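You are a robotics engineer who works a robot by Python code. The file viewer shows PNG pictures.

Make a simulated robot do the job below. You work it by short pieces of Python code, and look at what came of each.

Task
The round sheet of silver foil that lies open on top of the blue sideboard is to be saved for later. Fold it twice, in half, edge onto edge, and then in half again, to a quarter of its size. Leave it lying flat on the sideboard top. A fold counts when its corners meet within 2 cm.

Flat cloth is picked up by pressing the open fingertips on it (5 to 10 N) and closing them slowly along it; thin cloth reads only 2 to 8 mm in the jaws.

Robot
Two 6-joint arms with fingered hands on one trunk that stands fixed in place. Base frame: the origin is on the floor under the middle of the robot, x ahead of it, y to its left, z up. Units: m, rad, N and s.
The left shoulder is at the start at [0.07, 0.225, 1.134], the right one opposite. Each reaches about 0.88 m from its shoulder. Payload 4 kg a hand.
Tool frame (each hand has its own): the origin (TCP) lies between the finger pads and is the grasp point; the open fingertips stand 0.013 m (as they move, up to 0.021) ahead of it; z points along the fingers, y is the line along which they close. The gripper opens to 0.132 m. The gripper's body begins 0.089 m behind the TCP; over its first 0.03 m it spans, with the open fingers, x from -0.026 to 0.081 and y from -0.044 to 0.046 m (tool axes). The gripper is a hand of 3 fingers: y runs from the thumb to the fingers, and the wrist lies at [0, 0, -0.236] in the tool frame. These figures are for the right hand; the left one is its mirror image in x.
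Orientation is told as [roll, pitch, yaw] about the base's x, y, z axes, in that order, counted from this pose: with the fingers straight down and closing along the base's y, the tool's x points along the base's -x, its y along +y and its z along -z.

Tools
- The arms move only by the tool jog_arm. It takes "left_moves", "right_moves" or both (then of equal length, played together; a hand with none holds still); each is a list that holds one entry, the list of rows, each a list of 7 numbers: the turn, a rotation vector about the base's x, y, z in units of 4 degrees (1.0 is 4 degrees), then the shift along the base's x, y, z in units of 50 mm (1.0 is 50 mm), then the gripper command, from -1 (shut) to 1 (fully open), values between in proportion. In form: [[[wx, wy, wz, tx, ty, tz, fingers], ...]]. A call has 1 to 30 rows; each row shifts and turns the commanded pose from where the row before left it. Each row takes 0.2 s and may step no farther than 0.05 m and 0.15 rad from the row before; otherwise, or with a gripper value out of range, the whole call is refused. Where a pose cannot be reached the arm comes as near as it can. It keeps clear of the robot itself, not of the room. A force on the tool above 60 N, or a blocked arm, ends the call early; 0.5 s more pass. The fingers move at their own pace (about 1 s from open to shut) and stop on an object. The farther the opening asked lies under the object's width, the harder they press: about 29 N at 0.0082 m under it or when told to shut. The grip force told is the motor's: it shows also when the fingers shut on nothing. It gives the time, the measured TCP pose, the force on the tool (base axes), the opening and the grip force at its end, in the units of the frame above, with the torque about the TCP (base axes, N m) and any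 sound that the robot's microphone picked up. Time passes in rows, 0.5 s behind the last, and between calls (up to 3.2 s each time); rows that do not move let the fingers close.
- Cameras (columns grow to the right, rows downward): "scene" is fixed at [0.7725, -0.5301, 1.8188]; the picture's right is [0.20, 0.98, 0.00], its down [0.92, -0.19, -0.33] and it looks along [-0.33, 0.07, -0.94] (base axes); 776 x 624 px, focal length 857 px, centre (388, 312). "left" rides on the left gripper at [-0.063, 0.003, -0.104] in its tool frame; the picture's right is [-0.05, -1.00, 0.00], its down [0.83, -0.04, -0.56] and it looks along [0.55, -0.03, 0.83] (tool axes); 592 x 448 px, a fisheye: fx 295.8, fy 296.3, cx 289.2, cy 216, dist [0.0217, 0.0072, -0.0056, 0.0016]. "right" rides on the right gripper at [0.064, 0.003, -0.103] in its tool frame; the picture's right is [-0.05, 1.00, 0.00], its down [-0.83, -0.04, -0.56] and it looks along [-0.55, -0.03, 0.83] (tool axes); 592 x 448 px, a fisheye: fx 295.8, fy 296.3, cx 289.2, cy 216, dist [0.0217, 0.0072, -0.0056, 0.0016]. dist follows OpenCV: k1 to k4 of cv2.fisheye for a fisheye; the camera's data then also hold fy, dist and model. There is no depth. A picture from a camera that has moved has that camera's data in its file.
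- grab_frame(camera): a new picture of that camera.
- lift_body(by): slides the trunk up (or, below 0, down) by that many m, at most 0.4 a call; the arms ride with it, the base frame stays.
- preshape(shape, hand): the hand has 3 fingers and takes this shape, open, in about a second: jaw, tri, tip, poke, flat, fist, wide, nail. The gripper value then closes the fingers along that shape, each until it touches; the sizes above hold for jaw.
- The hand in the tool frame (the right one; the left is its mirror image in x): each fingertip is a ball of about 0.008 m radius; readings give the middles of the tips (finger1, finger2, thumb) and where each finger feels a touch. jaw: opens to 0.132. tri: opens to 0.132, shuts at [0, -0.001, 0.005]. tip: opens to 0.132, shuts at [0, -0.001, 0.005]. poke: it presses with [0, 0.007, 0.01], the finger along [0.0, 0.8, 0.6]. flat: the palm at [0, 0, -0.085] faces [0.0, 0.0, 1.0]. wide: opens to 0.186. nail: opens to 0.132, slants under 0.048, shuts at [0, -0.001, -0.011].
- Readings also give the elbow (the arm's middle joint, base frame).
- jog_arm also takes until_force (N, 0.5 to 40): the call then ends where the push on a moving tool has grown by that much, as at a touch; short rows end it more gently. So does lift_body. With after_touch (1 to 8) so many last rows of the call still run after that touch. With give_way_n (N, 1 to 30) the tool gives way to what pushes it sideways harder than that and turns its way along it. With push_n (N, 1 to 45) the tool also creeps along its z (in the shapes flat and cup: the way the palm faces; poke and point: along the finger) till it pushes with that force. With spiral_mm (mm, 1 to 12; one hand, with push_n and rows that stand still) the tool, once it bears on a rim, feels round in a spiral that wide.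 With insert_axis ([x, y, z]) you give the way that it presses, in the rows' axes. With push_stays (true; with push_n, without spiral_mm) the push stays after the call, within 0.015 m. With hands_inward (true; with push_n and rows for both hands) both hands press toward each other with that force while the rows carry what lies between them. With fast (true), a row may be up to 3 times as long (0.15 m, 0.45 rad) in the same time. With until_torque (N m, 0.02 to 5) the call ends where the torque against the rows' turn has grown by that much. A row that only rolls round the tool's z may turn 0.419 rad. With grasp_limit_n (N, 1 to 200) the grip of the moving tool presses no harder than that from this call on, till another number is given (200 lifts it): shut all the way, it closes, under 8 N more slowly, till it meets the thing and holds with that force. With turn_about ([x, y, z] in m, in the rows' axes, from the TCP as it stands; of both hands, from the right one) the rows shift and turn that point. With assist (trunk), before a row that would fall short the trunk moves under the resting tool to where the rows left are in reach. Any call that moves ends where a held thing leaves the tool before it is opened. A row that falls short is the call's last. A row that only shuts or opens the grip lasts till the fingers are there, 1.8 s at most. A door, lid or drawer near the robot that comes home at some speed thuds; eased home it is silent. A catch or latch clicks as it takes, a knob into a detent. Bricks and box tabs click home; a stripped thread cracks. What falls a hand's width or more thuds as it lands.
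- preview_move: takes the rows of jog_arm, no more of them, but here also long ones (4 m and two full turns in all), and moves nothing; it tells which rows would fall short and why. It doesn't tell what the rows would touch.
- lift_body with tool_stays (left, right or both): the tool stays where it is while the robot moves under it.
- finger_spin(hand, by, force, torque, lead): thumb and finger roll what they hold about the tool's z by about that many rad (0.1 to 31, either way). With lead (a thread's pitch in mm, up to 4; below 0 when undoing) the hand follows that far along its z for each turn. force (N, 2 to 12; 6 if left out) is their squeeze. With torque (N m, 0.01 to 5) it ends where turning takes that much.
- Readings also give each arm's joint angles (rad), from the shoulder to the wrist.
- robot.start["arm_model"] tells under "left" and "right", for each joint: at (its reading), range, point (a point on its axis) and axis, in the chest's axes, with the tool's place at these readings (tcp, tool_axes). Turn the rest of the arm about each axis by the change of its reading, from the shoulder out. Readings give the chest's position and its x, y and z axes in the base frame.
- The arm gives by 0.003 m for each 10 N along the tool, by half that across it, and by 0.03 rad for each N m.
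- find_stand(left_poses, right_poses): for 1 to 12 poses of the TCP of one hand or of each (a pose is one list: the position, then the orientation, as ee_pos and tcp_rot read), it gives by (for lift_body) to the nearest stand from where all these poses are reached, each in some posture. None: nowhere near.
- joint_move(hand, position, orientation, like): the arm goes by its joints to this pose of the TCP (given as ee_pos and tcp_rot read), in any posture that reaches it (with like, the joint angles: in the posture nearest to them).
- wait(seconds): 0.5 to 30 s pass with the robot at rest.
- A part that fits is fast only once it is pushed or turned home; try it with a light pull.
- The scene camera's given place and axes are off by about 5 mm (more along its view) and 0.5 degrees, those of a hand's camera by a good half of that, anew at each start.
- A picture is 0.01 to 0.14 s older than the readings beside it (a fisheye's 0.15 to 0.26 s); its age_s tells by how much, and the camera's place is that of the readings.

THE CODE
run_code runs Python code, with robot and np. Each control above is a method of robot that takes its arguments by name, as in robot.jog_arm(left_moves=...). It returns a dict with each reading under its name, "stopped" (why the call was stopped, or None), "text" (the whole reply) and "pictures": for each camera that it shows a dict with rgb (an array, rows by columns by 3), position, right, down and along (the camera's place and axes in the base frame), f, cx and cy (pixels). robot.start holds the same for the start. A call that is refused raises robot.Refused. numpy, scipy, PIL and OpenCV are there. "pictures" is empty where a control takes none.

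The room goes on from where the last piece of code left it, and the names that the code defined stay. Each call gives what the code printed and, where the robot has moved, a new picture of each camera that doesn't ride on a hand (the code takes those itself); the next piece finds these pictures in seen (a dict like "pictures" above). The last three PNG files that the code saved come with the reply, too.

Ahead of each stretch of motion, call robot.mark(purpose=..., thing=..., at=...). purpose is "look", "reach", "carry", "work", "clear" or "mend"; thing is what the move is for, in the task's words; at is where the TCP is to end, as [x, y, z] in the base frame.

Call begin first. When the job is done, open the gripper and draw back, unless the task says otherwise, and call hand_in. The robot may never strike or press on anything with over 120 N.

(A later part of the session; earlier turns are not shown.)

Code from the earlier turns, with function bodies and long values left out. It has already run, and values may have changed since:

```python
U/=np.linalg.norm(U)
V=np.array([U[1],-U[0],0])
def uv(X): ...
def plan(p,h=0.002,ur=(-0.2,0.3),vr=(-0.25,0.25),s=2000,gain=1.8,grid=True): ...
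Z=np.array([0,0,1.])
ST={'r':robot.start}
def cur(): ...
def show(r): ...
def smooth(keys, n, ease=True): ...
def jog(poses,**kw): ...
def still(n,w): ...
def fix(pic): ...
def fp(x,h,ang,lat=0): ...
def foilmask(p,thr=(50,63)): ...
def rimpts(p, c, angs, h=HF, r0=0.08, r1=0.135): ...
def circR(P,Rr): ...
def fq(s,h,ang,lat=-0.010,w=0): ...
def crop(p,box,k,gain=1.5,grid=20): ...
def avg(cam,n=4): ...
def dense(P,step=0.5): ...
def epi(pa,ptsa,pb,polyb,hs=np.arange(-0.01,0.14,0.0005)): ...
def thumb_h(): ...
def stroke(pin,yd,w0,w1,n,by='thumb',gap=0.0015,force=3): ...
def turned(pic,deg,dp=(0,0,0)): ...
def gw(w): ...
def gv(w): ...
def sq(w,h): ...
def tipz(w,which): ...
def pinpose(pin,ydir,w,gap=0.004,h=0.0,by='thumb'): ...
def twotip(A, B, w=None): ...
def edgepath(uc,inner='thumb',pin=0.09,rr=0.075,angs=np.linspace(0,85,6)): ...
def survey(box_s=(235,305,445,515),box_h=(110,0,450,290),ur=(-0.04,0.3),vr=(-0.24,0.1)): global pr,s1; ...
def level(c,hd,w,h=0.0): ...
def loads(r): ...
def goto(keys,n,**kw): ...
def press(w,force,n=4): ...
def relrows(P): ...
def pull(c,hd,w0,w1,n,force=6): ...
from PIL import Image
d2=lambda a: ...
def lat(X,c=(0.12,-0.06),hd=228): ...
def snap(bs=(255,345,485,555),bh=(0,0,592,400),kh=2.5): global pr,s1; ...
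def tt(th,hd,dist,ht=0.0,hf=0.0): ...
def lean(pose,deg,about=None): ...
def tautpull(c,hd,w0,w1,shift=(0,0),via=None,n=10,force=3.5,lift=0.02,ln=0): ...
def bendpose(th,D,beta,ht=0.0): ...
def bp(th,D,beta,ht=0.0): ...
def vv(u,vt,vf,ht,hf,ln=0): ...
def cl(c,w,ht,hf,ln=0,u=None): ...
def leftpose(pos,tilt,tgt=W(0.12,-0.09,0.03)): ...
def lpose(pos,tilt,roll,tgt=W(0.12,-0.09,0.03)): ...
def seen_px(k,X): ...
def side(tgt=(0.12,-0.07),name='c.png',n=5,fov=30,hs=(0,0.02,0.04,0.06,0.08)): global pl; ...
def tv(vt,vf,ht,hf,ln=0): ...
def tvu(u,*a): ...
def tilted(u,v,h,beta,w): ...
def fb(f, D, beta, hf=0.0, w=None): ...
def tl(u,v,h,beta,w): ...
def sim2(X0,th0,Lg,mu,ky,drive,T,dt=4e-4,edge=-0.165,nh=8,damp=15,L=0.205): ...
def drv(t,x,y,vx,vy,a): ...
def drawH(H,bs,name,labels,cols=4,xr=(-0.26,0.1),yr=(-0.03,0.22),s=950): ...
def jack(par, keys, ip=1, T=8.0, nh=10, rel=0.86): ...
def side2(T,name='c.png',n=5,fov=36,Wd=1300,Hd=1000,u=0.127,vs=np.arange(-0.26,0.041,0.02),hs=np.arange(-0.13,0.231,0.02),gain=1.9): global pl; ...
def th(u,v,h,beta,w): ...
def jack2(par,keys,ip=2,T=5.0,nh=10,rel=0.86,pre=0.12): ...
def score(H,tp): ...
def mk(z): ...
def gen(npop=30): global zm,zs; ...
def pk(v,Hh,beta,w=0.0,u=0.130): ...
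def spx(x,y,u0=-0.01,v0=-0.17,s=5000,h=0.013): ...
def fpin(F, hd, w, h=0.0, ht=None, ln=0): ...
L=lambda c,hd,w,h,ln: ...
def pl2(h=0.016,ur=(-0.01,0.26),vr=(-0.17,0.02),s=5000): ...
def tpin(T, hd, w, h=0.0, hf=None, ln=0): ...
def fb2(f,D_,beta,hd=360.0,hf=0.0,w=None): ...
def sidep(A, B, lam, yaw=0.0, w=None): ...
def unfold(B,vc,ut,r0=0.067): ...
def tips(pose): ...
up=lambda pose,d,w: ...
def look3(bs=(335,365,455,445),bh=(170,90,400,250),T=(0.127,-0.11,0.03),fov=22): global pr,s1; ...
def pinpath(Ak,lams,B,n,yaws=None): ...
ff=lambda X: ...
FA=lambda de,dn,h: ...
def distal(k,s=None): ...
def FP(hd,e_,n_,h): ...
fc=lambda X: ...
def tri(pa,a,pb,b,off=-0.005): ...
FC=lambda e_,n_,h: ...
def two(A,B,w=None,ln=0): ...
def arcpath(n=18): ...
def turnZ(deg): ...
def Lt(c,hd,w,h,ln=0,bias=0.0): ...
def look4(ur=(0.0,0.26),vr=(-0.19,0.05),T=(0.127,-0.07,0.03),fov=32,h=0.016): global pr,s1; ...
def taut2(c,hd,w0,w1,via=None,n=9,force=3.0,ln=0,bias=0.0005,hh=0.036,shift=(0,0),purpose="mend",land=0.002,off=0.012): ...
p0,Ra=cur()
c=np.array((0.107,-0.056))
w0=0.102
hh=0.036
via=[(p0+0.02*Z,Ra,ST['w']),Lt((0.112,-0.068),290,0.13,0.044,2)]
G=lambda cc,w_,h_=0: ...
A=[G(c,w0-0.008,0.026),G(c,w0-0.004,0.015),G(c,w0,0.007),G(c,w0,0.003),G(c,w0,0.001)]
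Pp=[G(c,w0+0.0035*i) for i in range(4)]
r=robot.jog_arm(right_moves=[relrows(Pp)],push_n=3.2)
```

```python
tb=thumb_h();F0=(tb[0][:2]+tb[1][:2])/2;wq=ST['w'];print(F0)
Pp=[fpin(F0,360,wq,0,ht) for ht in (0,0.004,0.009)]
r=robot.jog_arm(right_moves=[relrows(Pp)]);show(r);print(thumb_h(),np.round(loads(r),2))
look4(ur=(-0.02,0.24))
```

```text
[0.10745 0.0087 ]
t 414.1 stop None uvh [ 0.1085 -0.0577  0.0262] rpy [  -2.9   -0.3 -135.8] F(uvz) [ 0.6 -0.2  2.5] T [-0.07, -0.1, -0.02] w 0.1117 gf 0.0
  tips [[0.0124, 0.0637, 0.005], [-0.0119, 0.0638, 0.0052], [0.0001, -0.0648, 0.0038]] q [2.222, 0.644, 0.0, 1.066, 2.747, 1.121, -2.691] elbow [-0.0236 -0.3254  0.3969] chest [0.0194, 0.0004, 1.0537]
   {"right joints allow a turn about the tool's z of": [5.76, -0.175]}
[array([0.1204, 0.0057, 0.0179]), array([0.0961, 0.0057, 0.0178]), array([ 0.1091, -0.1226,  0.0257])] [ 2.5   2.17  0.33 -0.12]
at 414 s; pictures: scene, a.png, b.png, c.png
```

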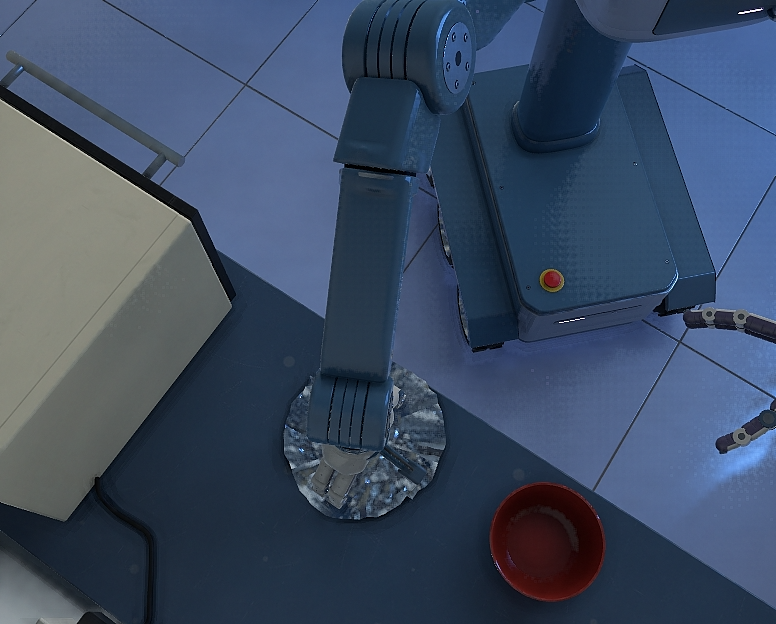

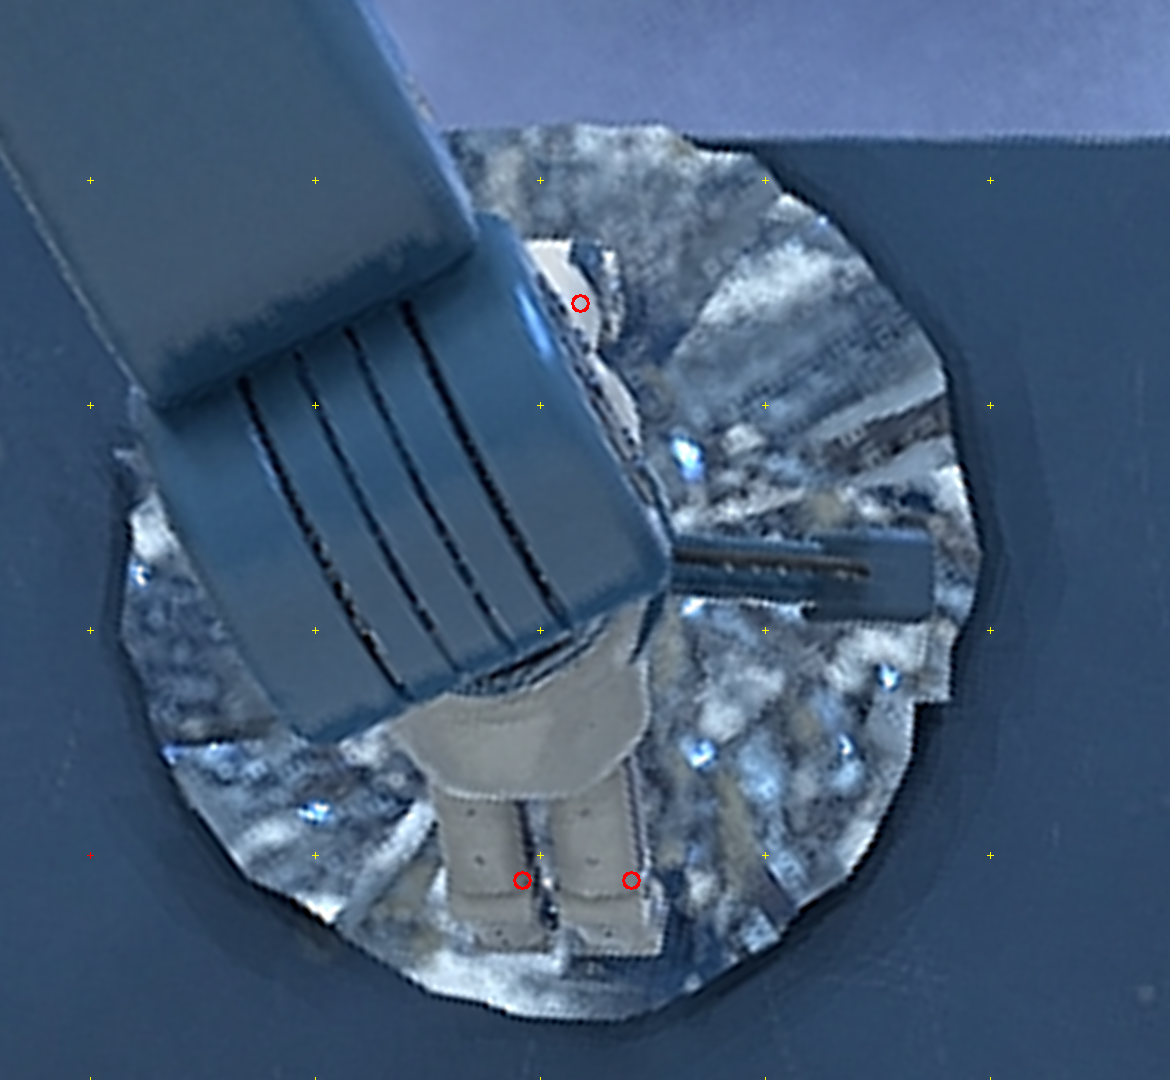

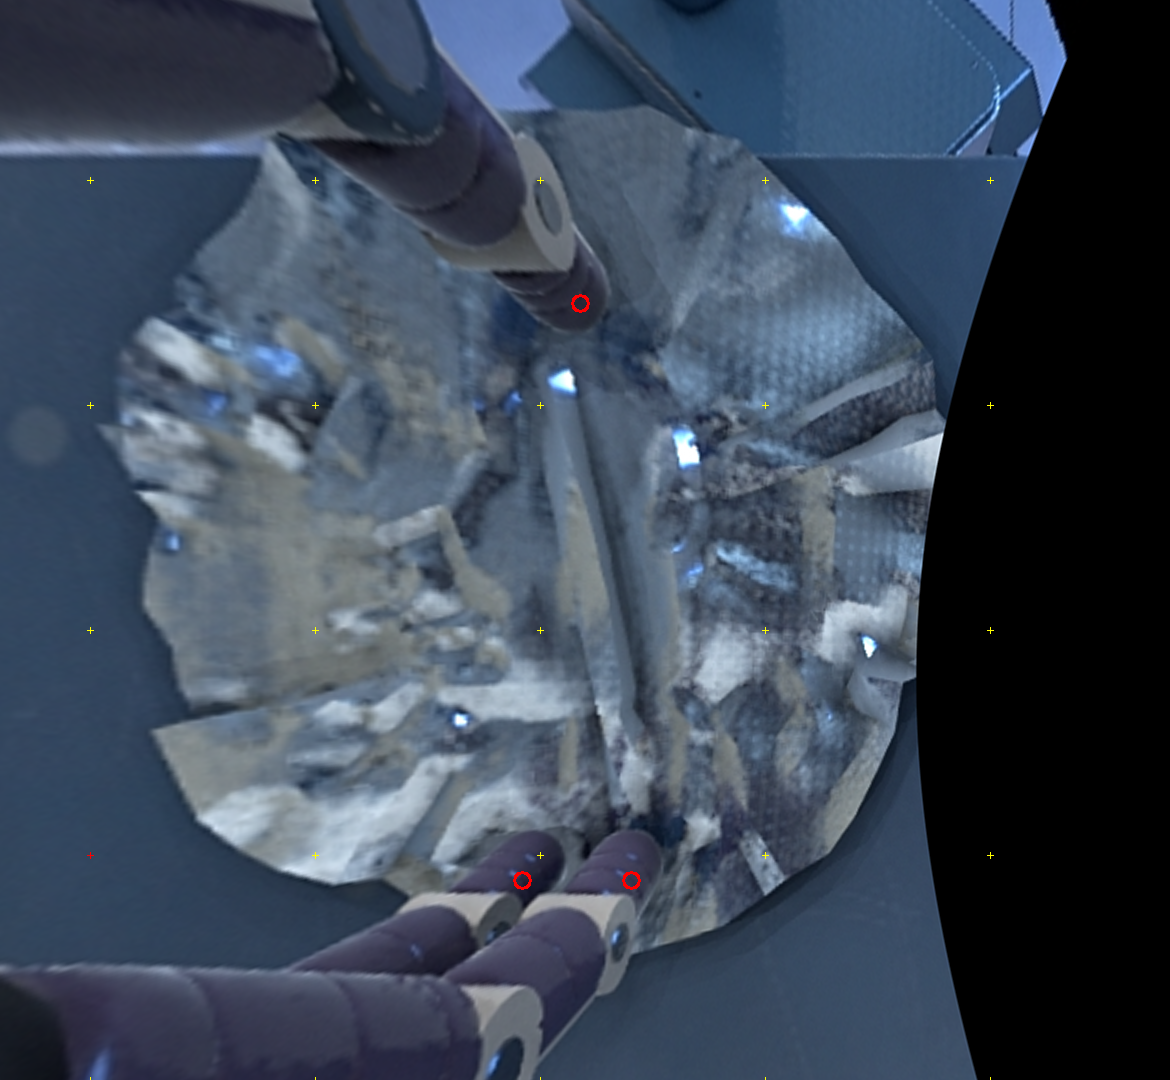

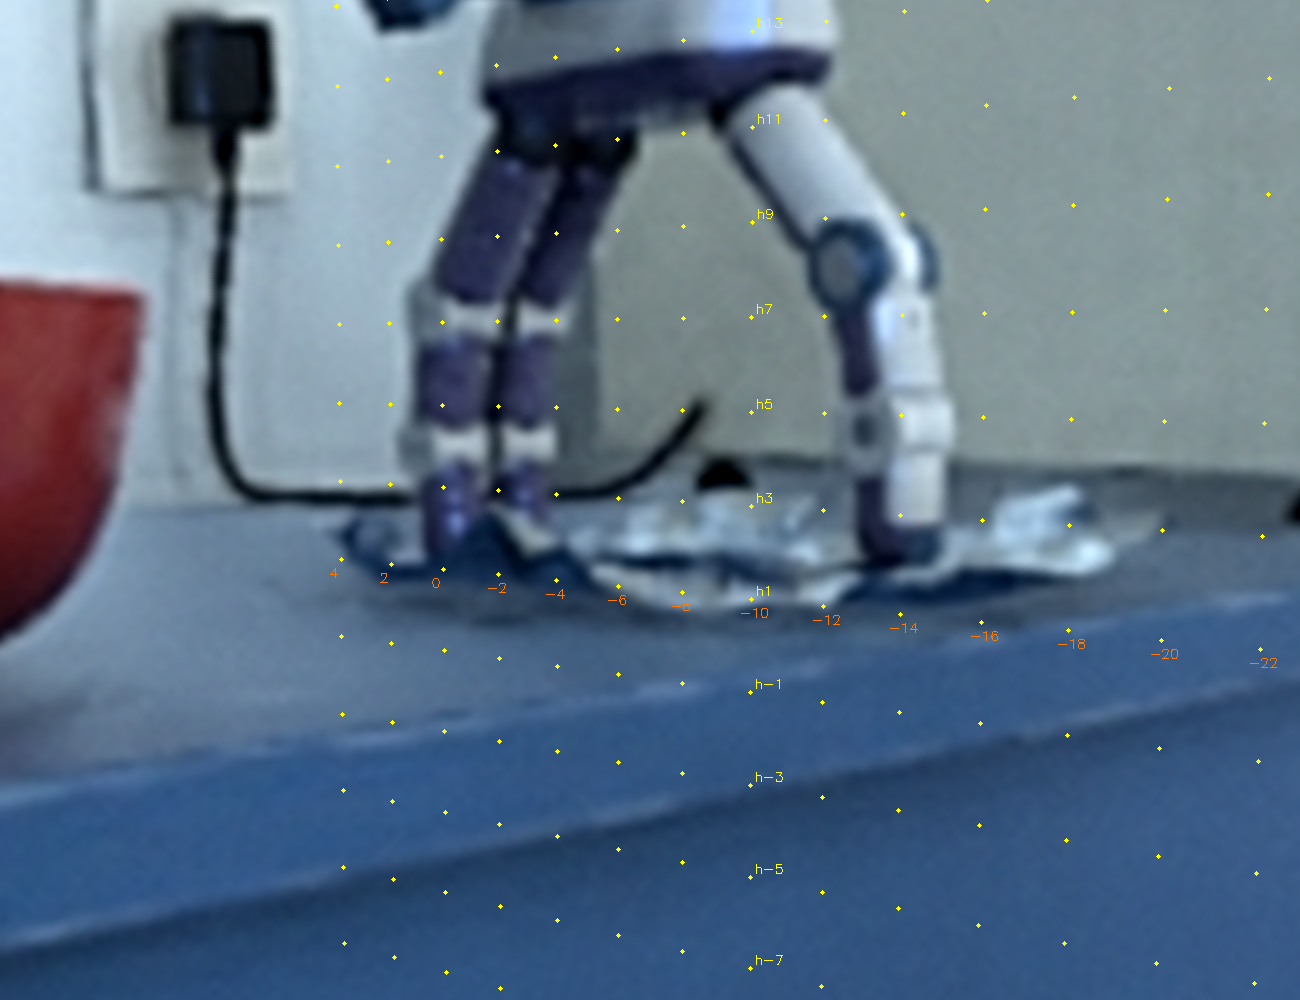

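```python
s1=avg('scene',6)
def rimfit(pic,c0,h=0.018,angs=range(0,360,6),rr=(0.08,0.115),name='a.png',ur=(-0.02,0.26),vr=(-0.19,0.06),s=4500):
    im=plan(pic,h,ur,vr,s,1.5,grid=True).copy();return im
im=plan(s1,0.018,(-0.02,0.24),(-0.19,0.06),4500,1.5).copy()
Image.fromarray(im).save('a.png')
pts=np.array([(440,130),(500,129),(575,125),(665,128),(750,157),(825,222),(900,300),(945,375),(962,470),(980,560),(948,695),(912,770),(850,878),(775,945),(690,997),(610,1020),(510,1016),(430,990),(335,922),(245,878),(165,760),(124,630),(130,520)],float)
Xp=np.c_[pts[:,0]/4500-0.02,pts[:,1]/4500-0.19]
Am_=np.c_[2*Xp,np.ones(len(Xp))];sol=np.linalg.lstsq(Am_,(Xp**2).sum(1),rcond=None)[0];cc=sol[:2];R_=np.sqrt(sol[2]+cc@cc);print(cc,R_,np.round(np.linalg.norm(Xp-cc,axis=1)-R_,4))
# table edge in the same picture, on the top's own height
im2=plan(s1,0.010,(0.2,0.26),(-0.18,-0.14),4500,1.5,grid=False).astype(float).mean((1,2));k=np.argmin(np.diff(im2));print('edge in scene',-0.18+(k+0.5)/4500)
print(thumb_h())
```

```text
[ 0.10211024 -0.06480452] 0.09728045054690285 [ 0.0021 -0.0001  0.0003  0.0028  0.0034  0.0002  0.0001  0.0001 -0.0033
 -0.0016 -0.004  -0.0046 -0.0006  0.0012  0.004   0.0051  0.0037  0.0012
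 -0.0044  0.     -0.0013 -0.0016 -0.0036]
edge in scene -0.1612222222222222
[array([0.1204, 0.0057, 0.0179]), array([0.0961, 0.0057, 0.0178]), array([ 0.1091, -0.1226,  0.0257])]
at 414 s; pictures: a.png
```

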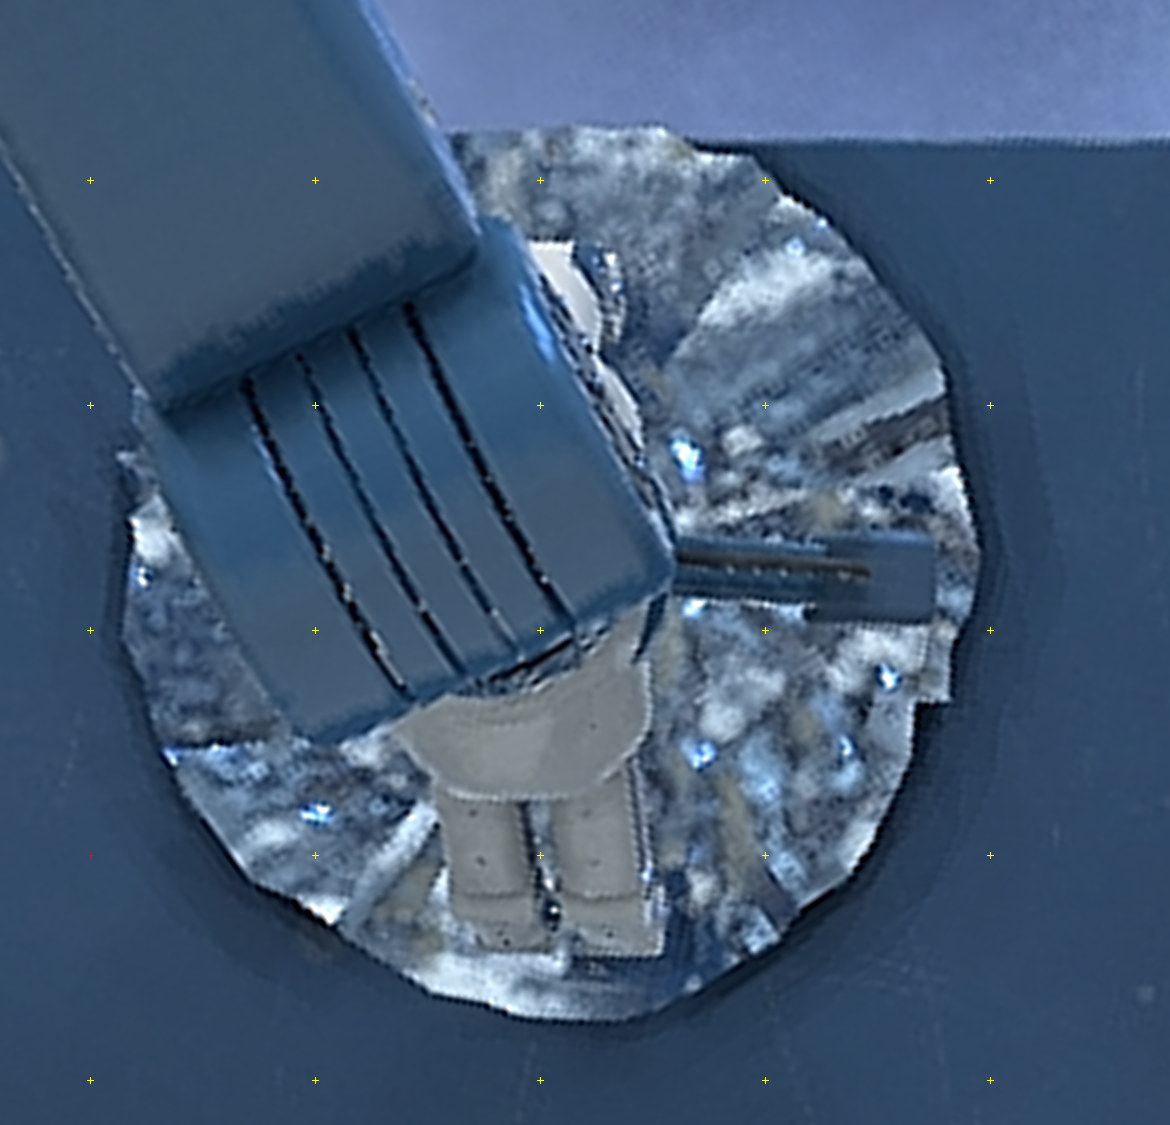

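```python
p0,Ra=cur();d=0.022*U-0.101*V;n_=11
ts=[0.5*t+0.25*(1-np.cos(np.pi*t)) for t in np.arange(0,n_+1)/n_]
Pp=[(p0+d*t,Ra,wq) for t in ts]
rows=relrows(Pp);pv=robot.preview_move(right_moves=[rows])['text'];print(pv)
if pv.startswith('every'):
    robot.mark(purpose="carry",thing="silver foil",at=[float(x) for x in Pp[-1][0]])
    r=robot.jog_arm(right_moves=[rows],push_n=2.3);show(r);print(thumb_h(),np.round(loads(r),2))
    look4(ur=(0.0,0.26),vr=(-0.28,-0.04),T=(0.127,-0.16,0.01),fov=36,h=0.016)
```

```text
every row is in reach
right fingertips at the last pose, as now bent (base frame): [[0.575, -0.469, 0.808], [0.559, -0.487, 0.808], [0.477, -0.385, 0.816]]
t 417.0 stop None uvh [ 0.1316 -0.1563  0.0268] rpy [  -3.2   -0.3 -135.8] F(uvz) [-0.1 -0.2  1.7] T [-0.09, -0.08, -0.02] w 0.1117 gf 0.0
  tips [[0.0121, 0.0651, 0.0049], [-0.0119, 0.0638, 0.0052], [0.0001, -0.0648, 0.0038]] q [2.492, 0.663, 0.0, 1.581, 2.517, 0.935, -2.36] elbow [-0.0599 -0.3585  0.4485] chest [0.0197, 0.0003, 1.0537]
   {"right joints allow a turn about the tool's z of": [5.411, -0.524]}
[array([ 0.1432, -0.0915,  0.0183]), array([ 0.1192, -0.093 ,  0.0182]), array([ 0.1322, -0.2212,  0.0266])] [ 1.7   1.78 -0.08 -0.12]
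at 417 s; pictures: scene, a.png, b.png, c.png
```

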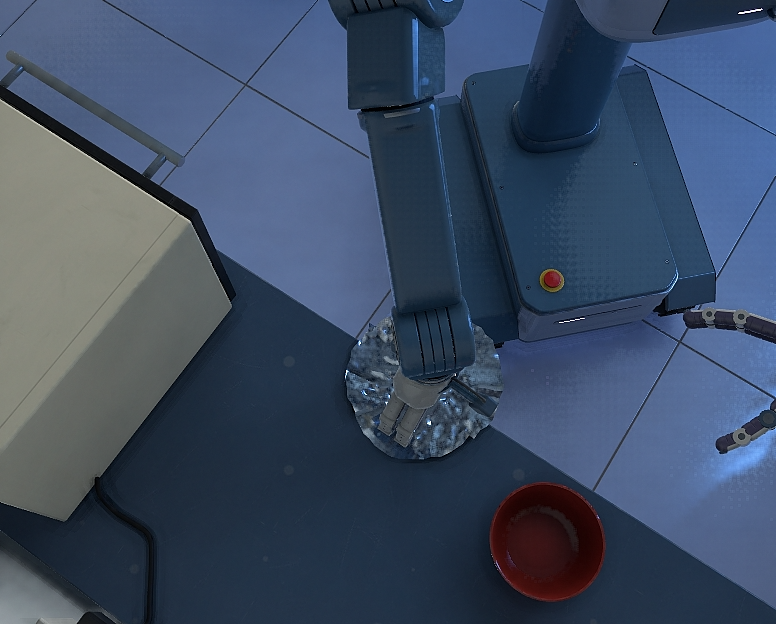

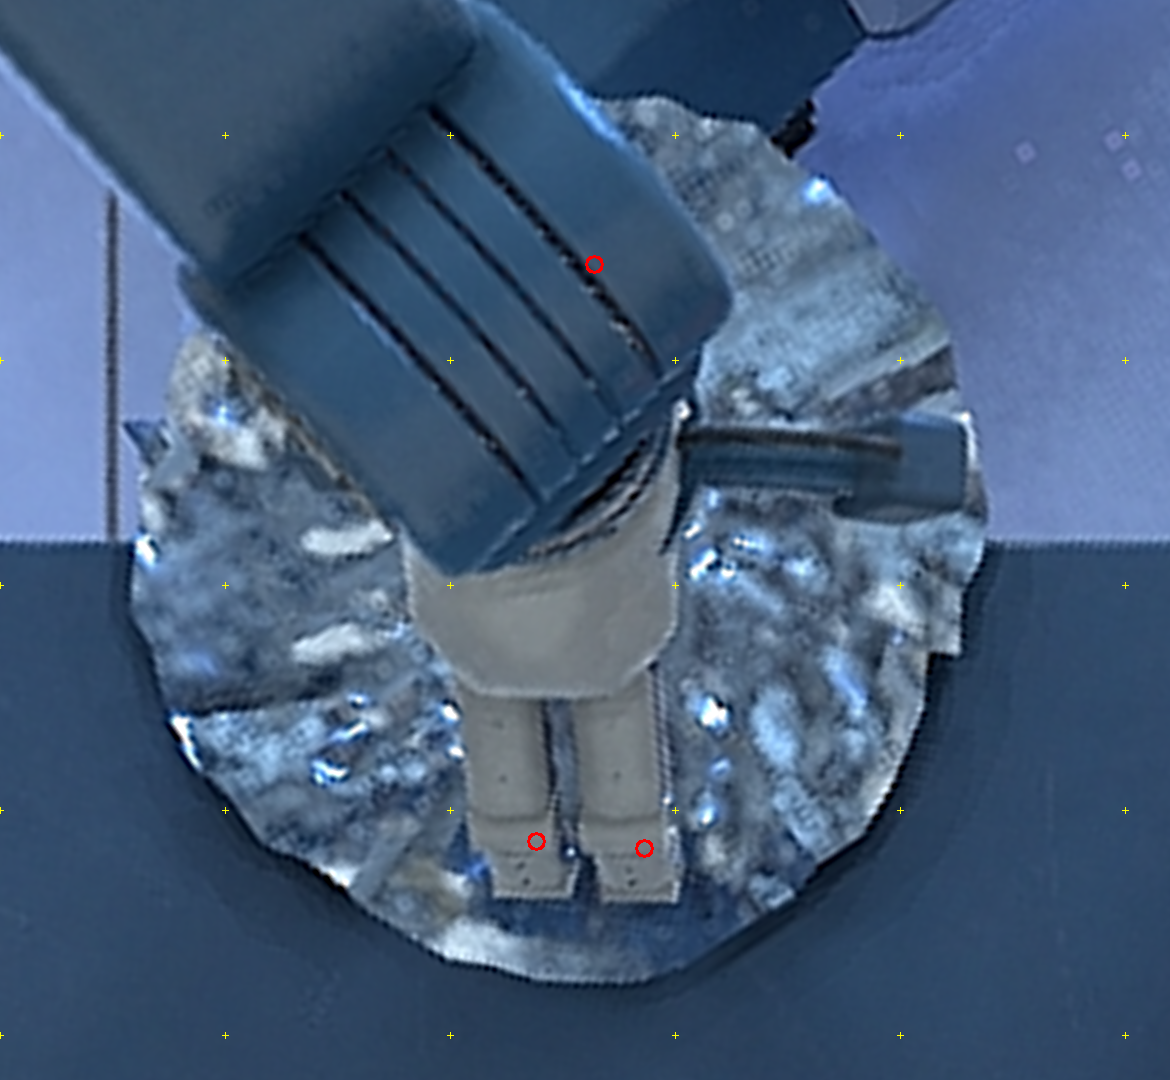

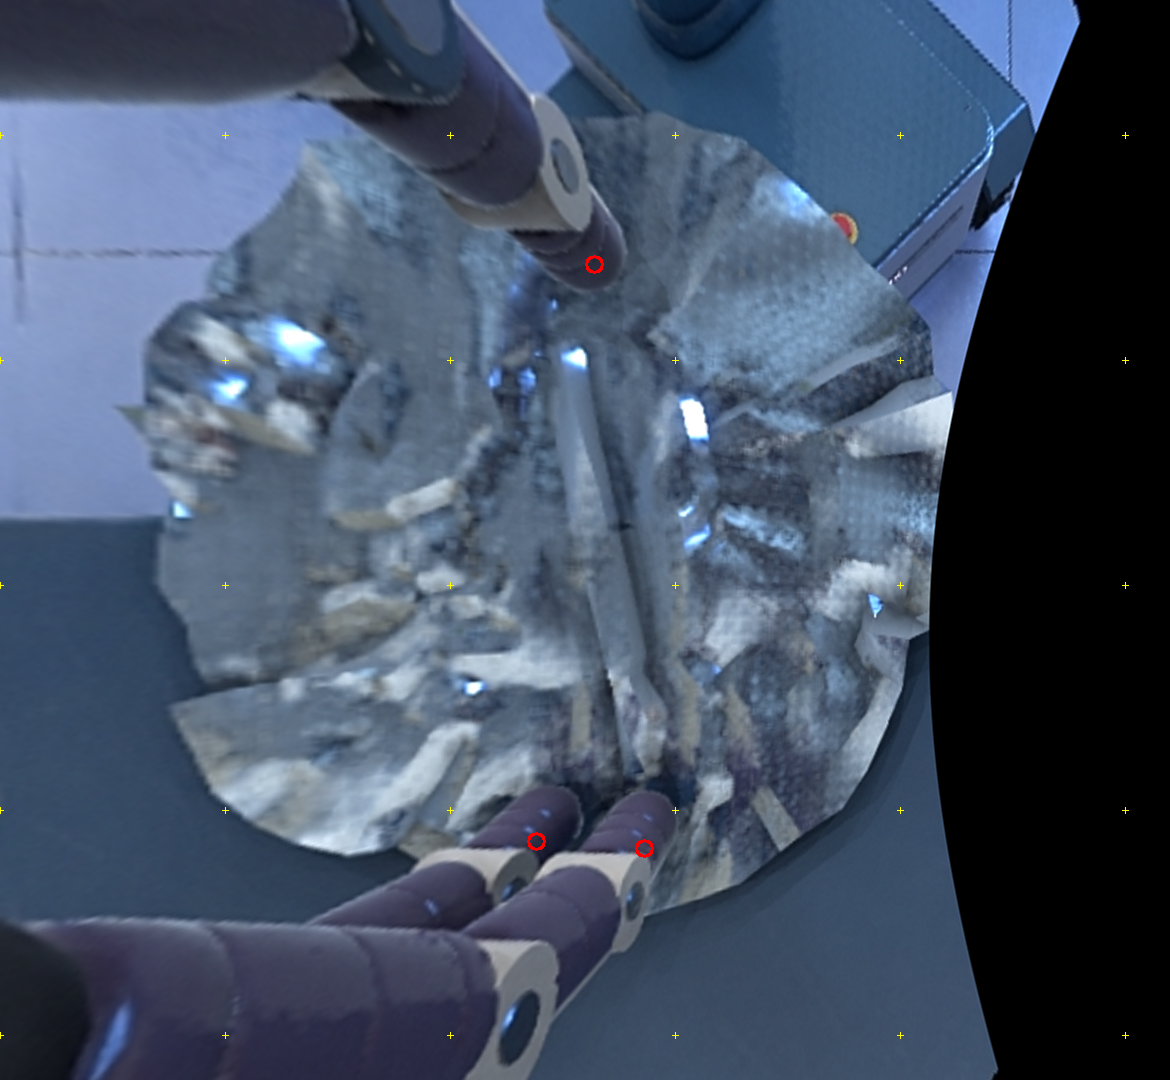

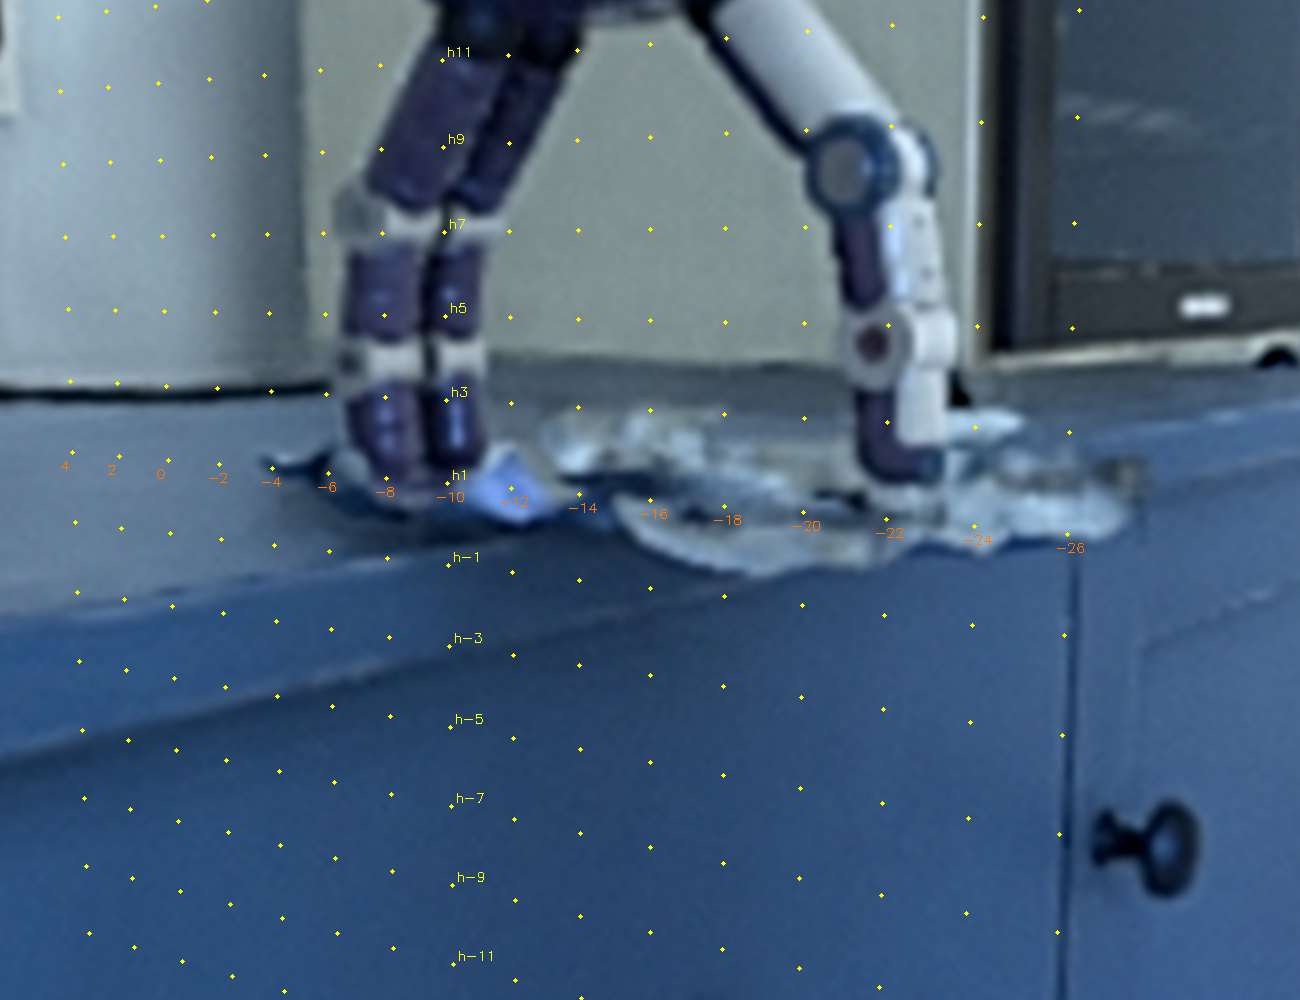

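```python
tb=thumb_h();F0=(tb[0][:2]+tb[1][:2])/2;Dq=wq+0.018;print(F0,Dq)
def bendpose(b,F=F0,sh=0.004,b0=-3.6,bc=34):
    roll=0.0093*np.radians(min(b,bc)-b0)+0.005*np.radians(max(b-bc,0))
    return fb2((F[0],F[1]-sh-roll),Dq,b,360,0,wq)
Pp=[fb2(F0,Dq,-3.6,360,0,wq),bendpose(-3.6,sh=0.002),bendpose(-2.5)]+[bendpose(b) for b in np.linspace(1,42,11)]
rows=relrows(Pp);pv=robot.preview_move(right_moves=[rows])['text'];print(pv)
if pv.startswith('every'):
    robot.mark(purpose="work",thing="silver foil",at=[float(x) for x in Pp[-1][0]])
    r=robot.jog_arm(right_moves=[rows],push_n=2.2,insert_axis=[0,0,-1]);show(r);print(thumb_h())
    s1=avg('scene',2);pr=fix(avg('right',2));pl2(0.016,(0.0,0.26),(-0.24,-0.03),4500)
    Image.fromarray(crop(pr,(0,0,592,400),2.4,1.4)).save('b.png');side2((0.127,-0.16,-0.01),fov=36)
```

```text
[ 0.1312  -0.09225] 0.13049999999999998
every row is in reach
right fingertips at the last pose, as now bent (base frame): [[0.569, -0.462, 0.808], [0.551, -0.478, 0.807], [0.493, -0.401, 0.721]]
t 420.3 stop None uvh [ 0.1317 -0.1555 -0.0211] rpy [  42.6   -0.2 -135.6] F(uvz) [ 0.1 -1.1 -0.3] T [-0.02, 0.03, -0.02] w 0.1123 gf 0.1
  tips [[0.0118, 0.0637, 0.0054], [-0.0119, 0.0638, 0.0052], [0.0001, -0.0648, 0.0038]] q [2.403, 0.576, 0.0, 2.162, 0.763, 0.853, -0.583] elbow [-0.025  -0.3542  0.4429] chest [0.0205, -0.0001, 1.0549]
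   {"right joints allow a turn about the tool's z of": [3.491, -2.443]}
[array([ 0.1434, -0.1049,  0.018 ]), array([ 0.1197, -0.1051,  0.0183]), array([ 0.1319, -0.2007, -0.0677])]
at 420 s; pictures: scene, a.png, b.png, c.png
```

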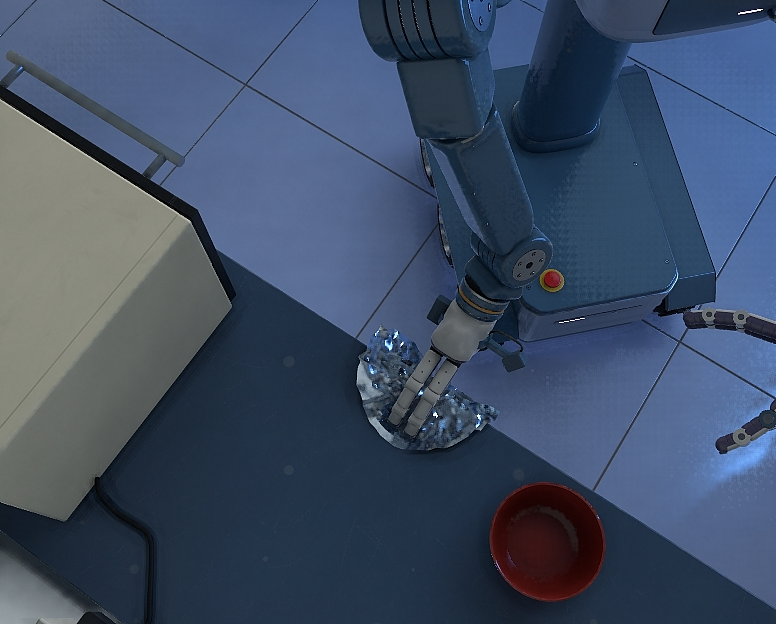

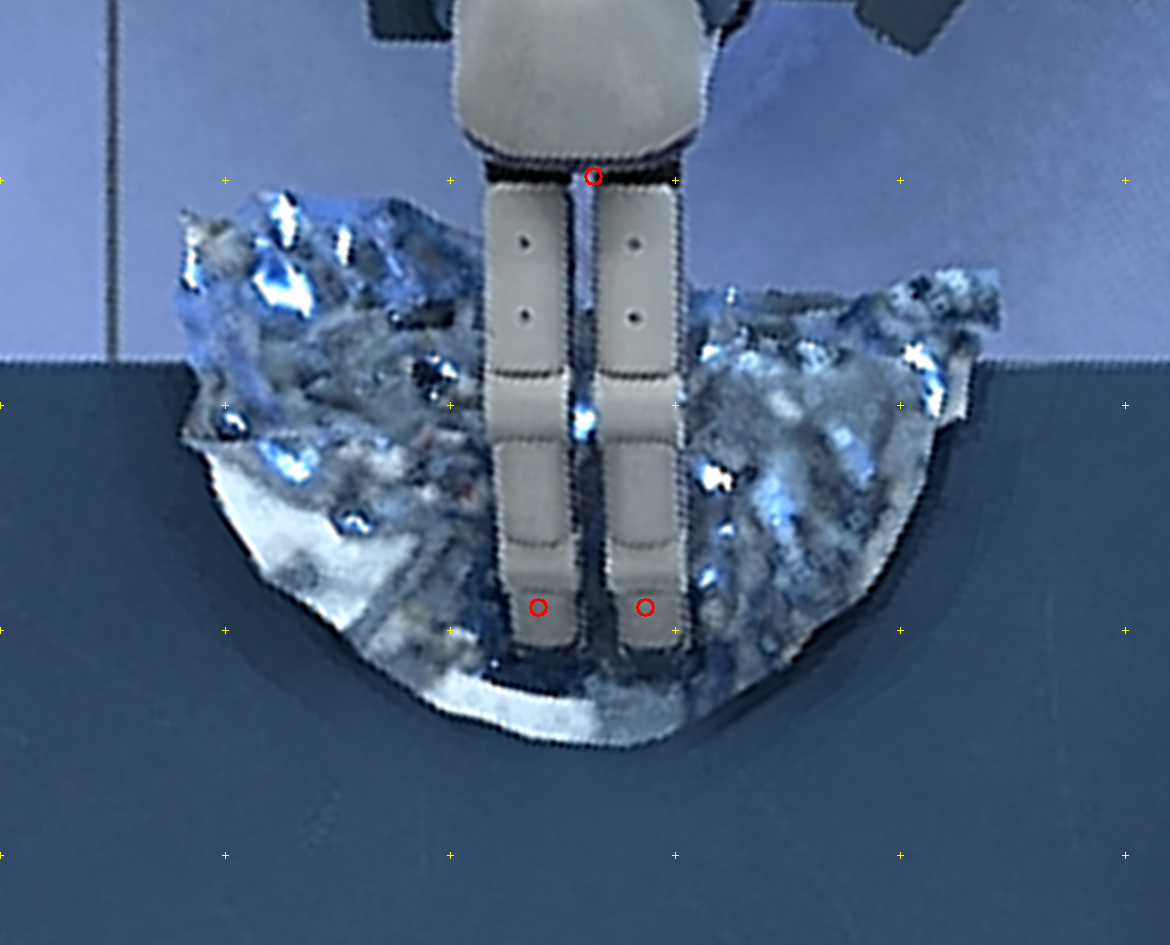

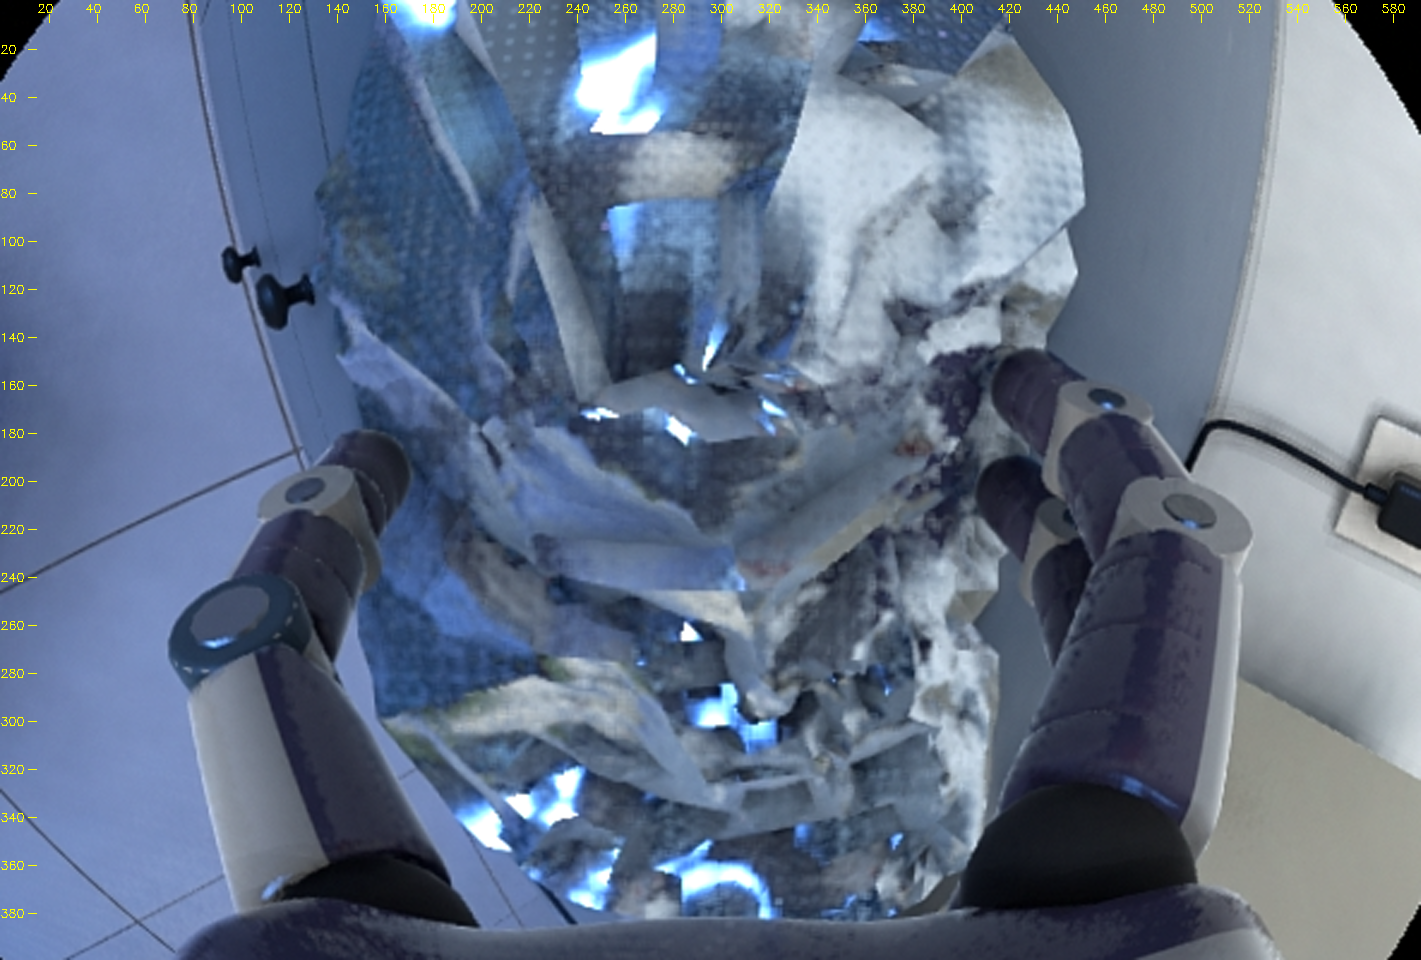

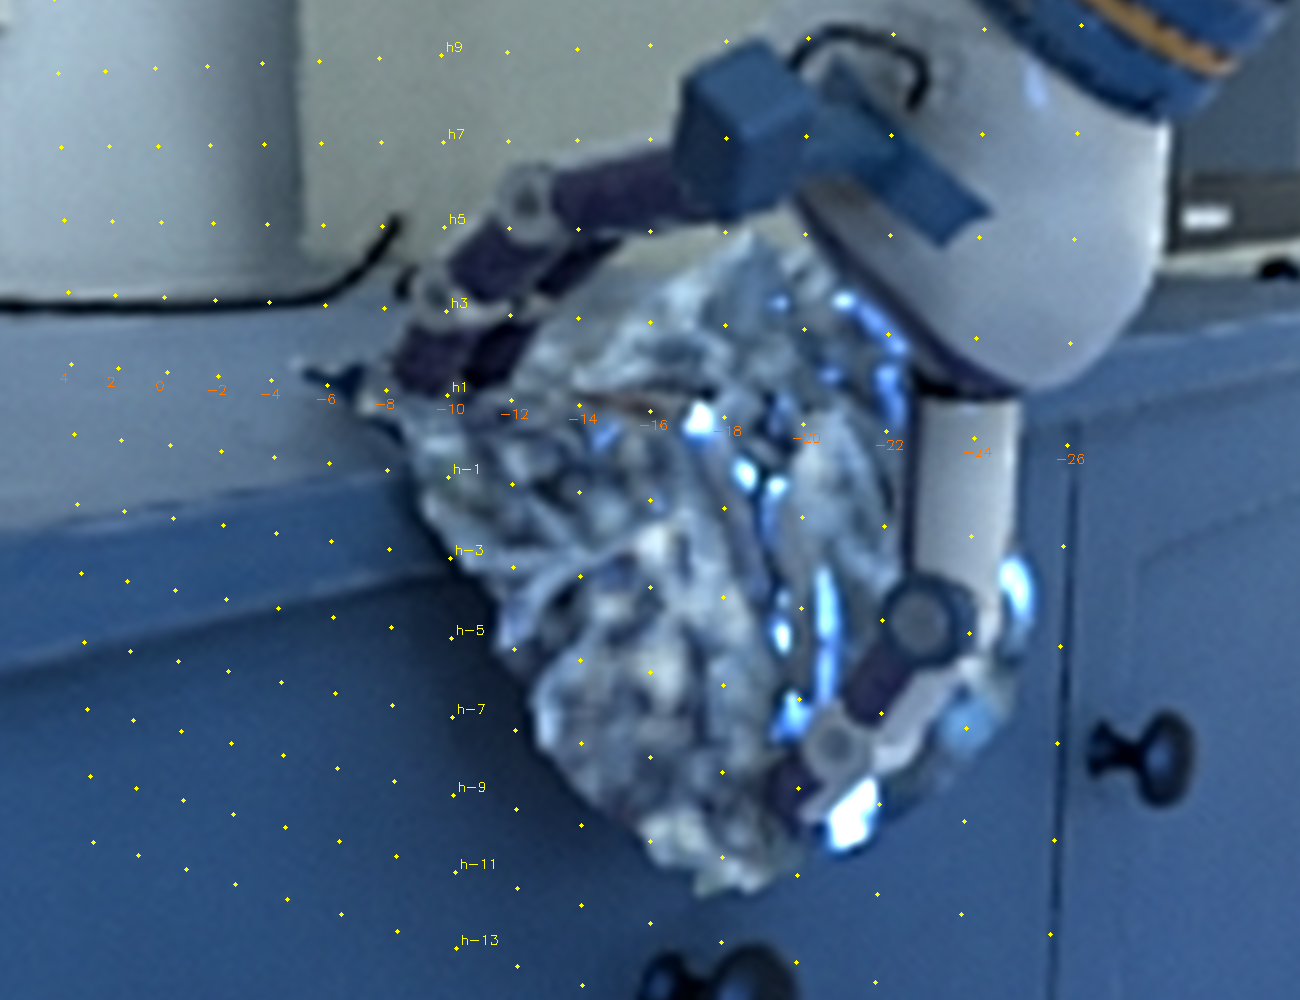

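```python
r=robot.wait(seconds=0.5);print(r['right_mean force'],r['right_torque'])
rows=[[0,0,0,0,0,-0.0007/0.05,gv(wq)] for _ in range(6)]
r=robot.jog_arm(right_moves=[rows],until_force=2.2);show(r);print(thumb_h())
r=robot.wait(seconds=0.5);print(r['right_mean force'],r['right_torque'])
s1=avg('scene',2);pr=fix(avg('right',2));pl2(0.016,(0.0,0.26),(-0.24,-0.03),4500)
Image.fromarray(crop(pr,(0,0,592,400),2.4,1.4)).save('b.png');side2((0.127,-0.16,-0.01),fov=36)
```

```text
[-0.11, -0.09, -0.29] [-0.02, -0.05, 0.0]
t 422.4 stop stopped in row 5 (right hand): the force on the tool changed by as much as was asked; the commanded pose now lies on the row's line, as far along as the tool got uvh [ 0.1331 -0.1557 -0.0225] rpy [  42.8    0.1 -135.4] F(uvz) [0.  0.8 0.8] T [-0.02, -0.03, -0.01] w 0.1131 gf 0.1
  tips [[0.0127, 0.0649, 0.0054], [-0.0127, 0.0646, 0.0059], [0.0001, -0.0648, 0.0038]] q [2.398, 0.572, 0.0, 2.161, 0.752, 0.853, -0.572] elbow [-0.0221 -0.3524  0.4428] chest [0.0208, 0.0002, 1.0544]
   {"right joints allow a turn about the tool's z of": [3.491, -2.443], 'stopped in row 5 (right hand)': "the force on the tool changed by as much as was asked; the commanded pose now lies on the row's line, as far along as the tool got"}
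[array([ 0.1457, -0.1044,  0.0177]), array([ 0.1203, -0.1043,  0.017 ]), array([ 0.1334, -0.2006, -0.0693])]
[0.05, 0.2, 1.07] [-0.03, -0.04, 0.02]
at 423 s; pictures: scene, a.png, b.png, c.png
```

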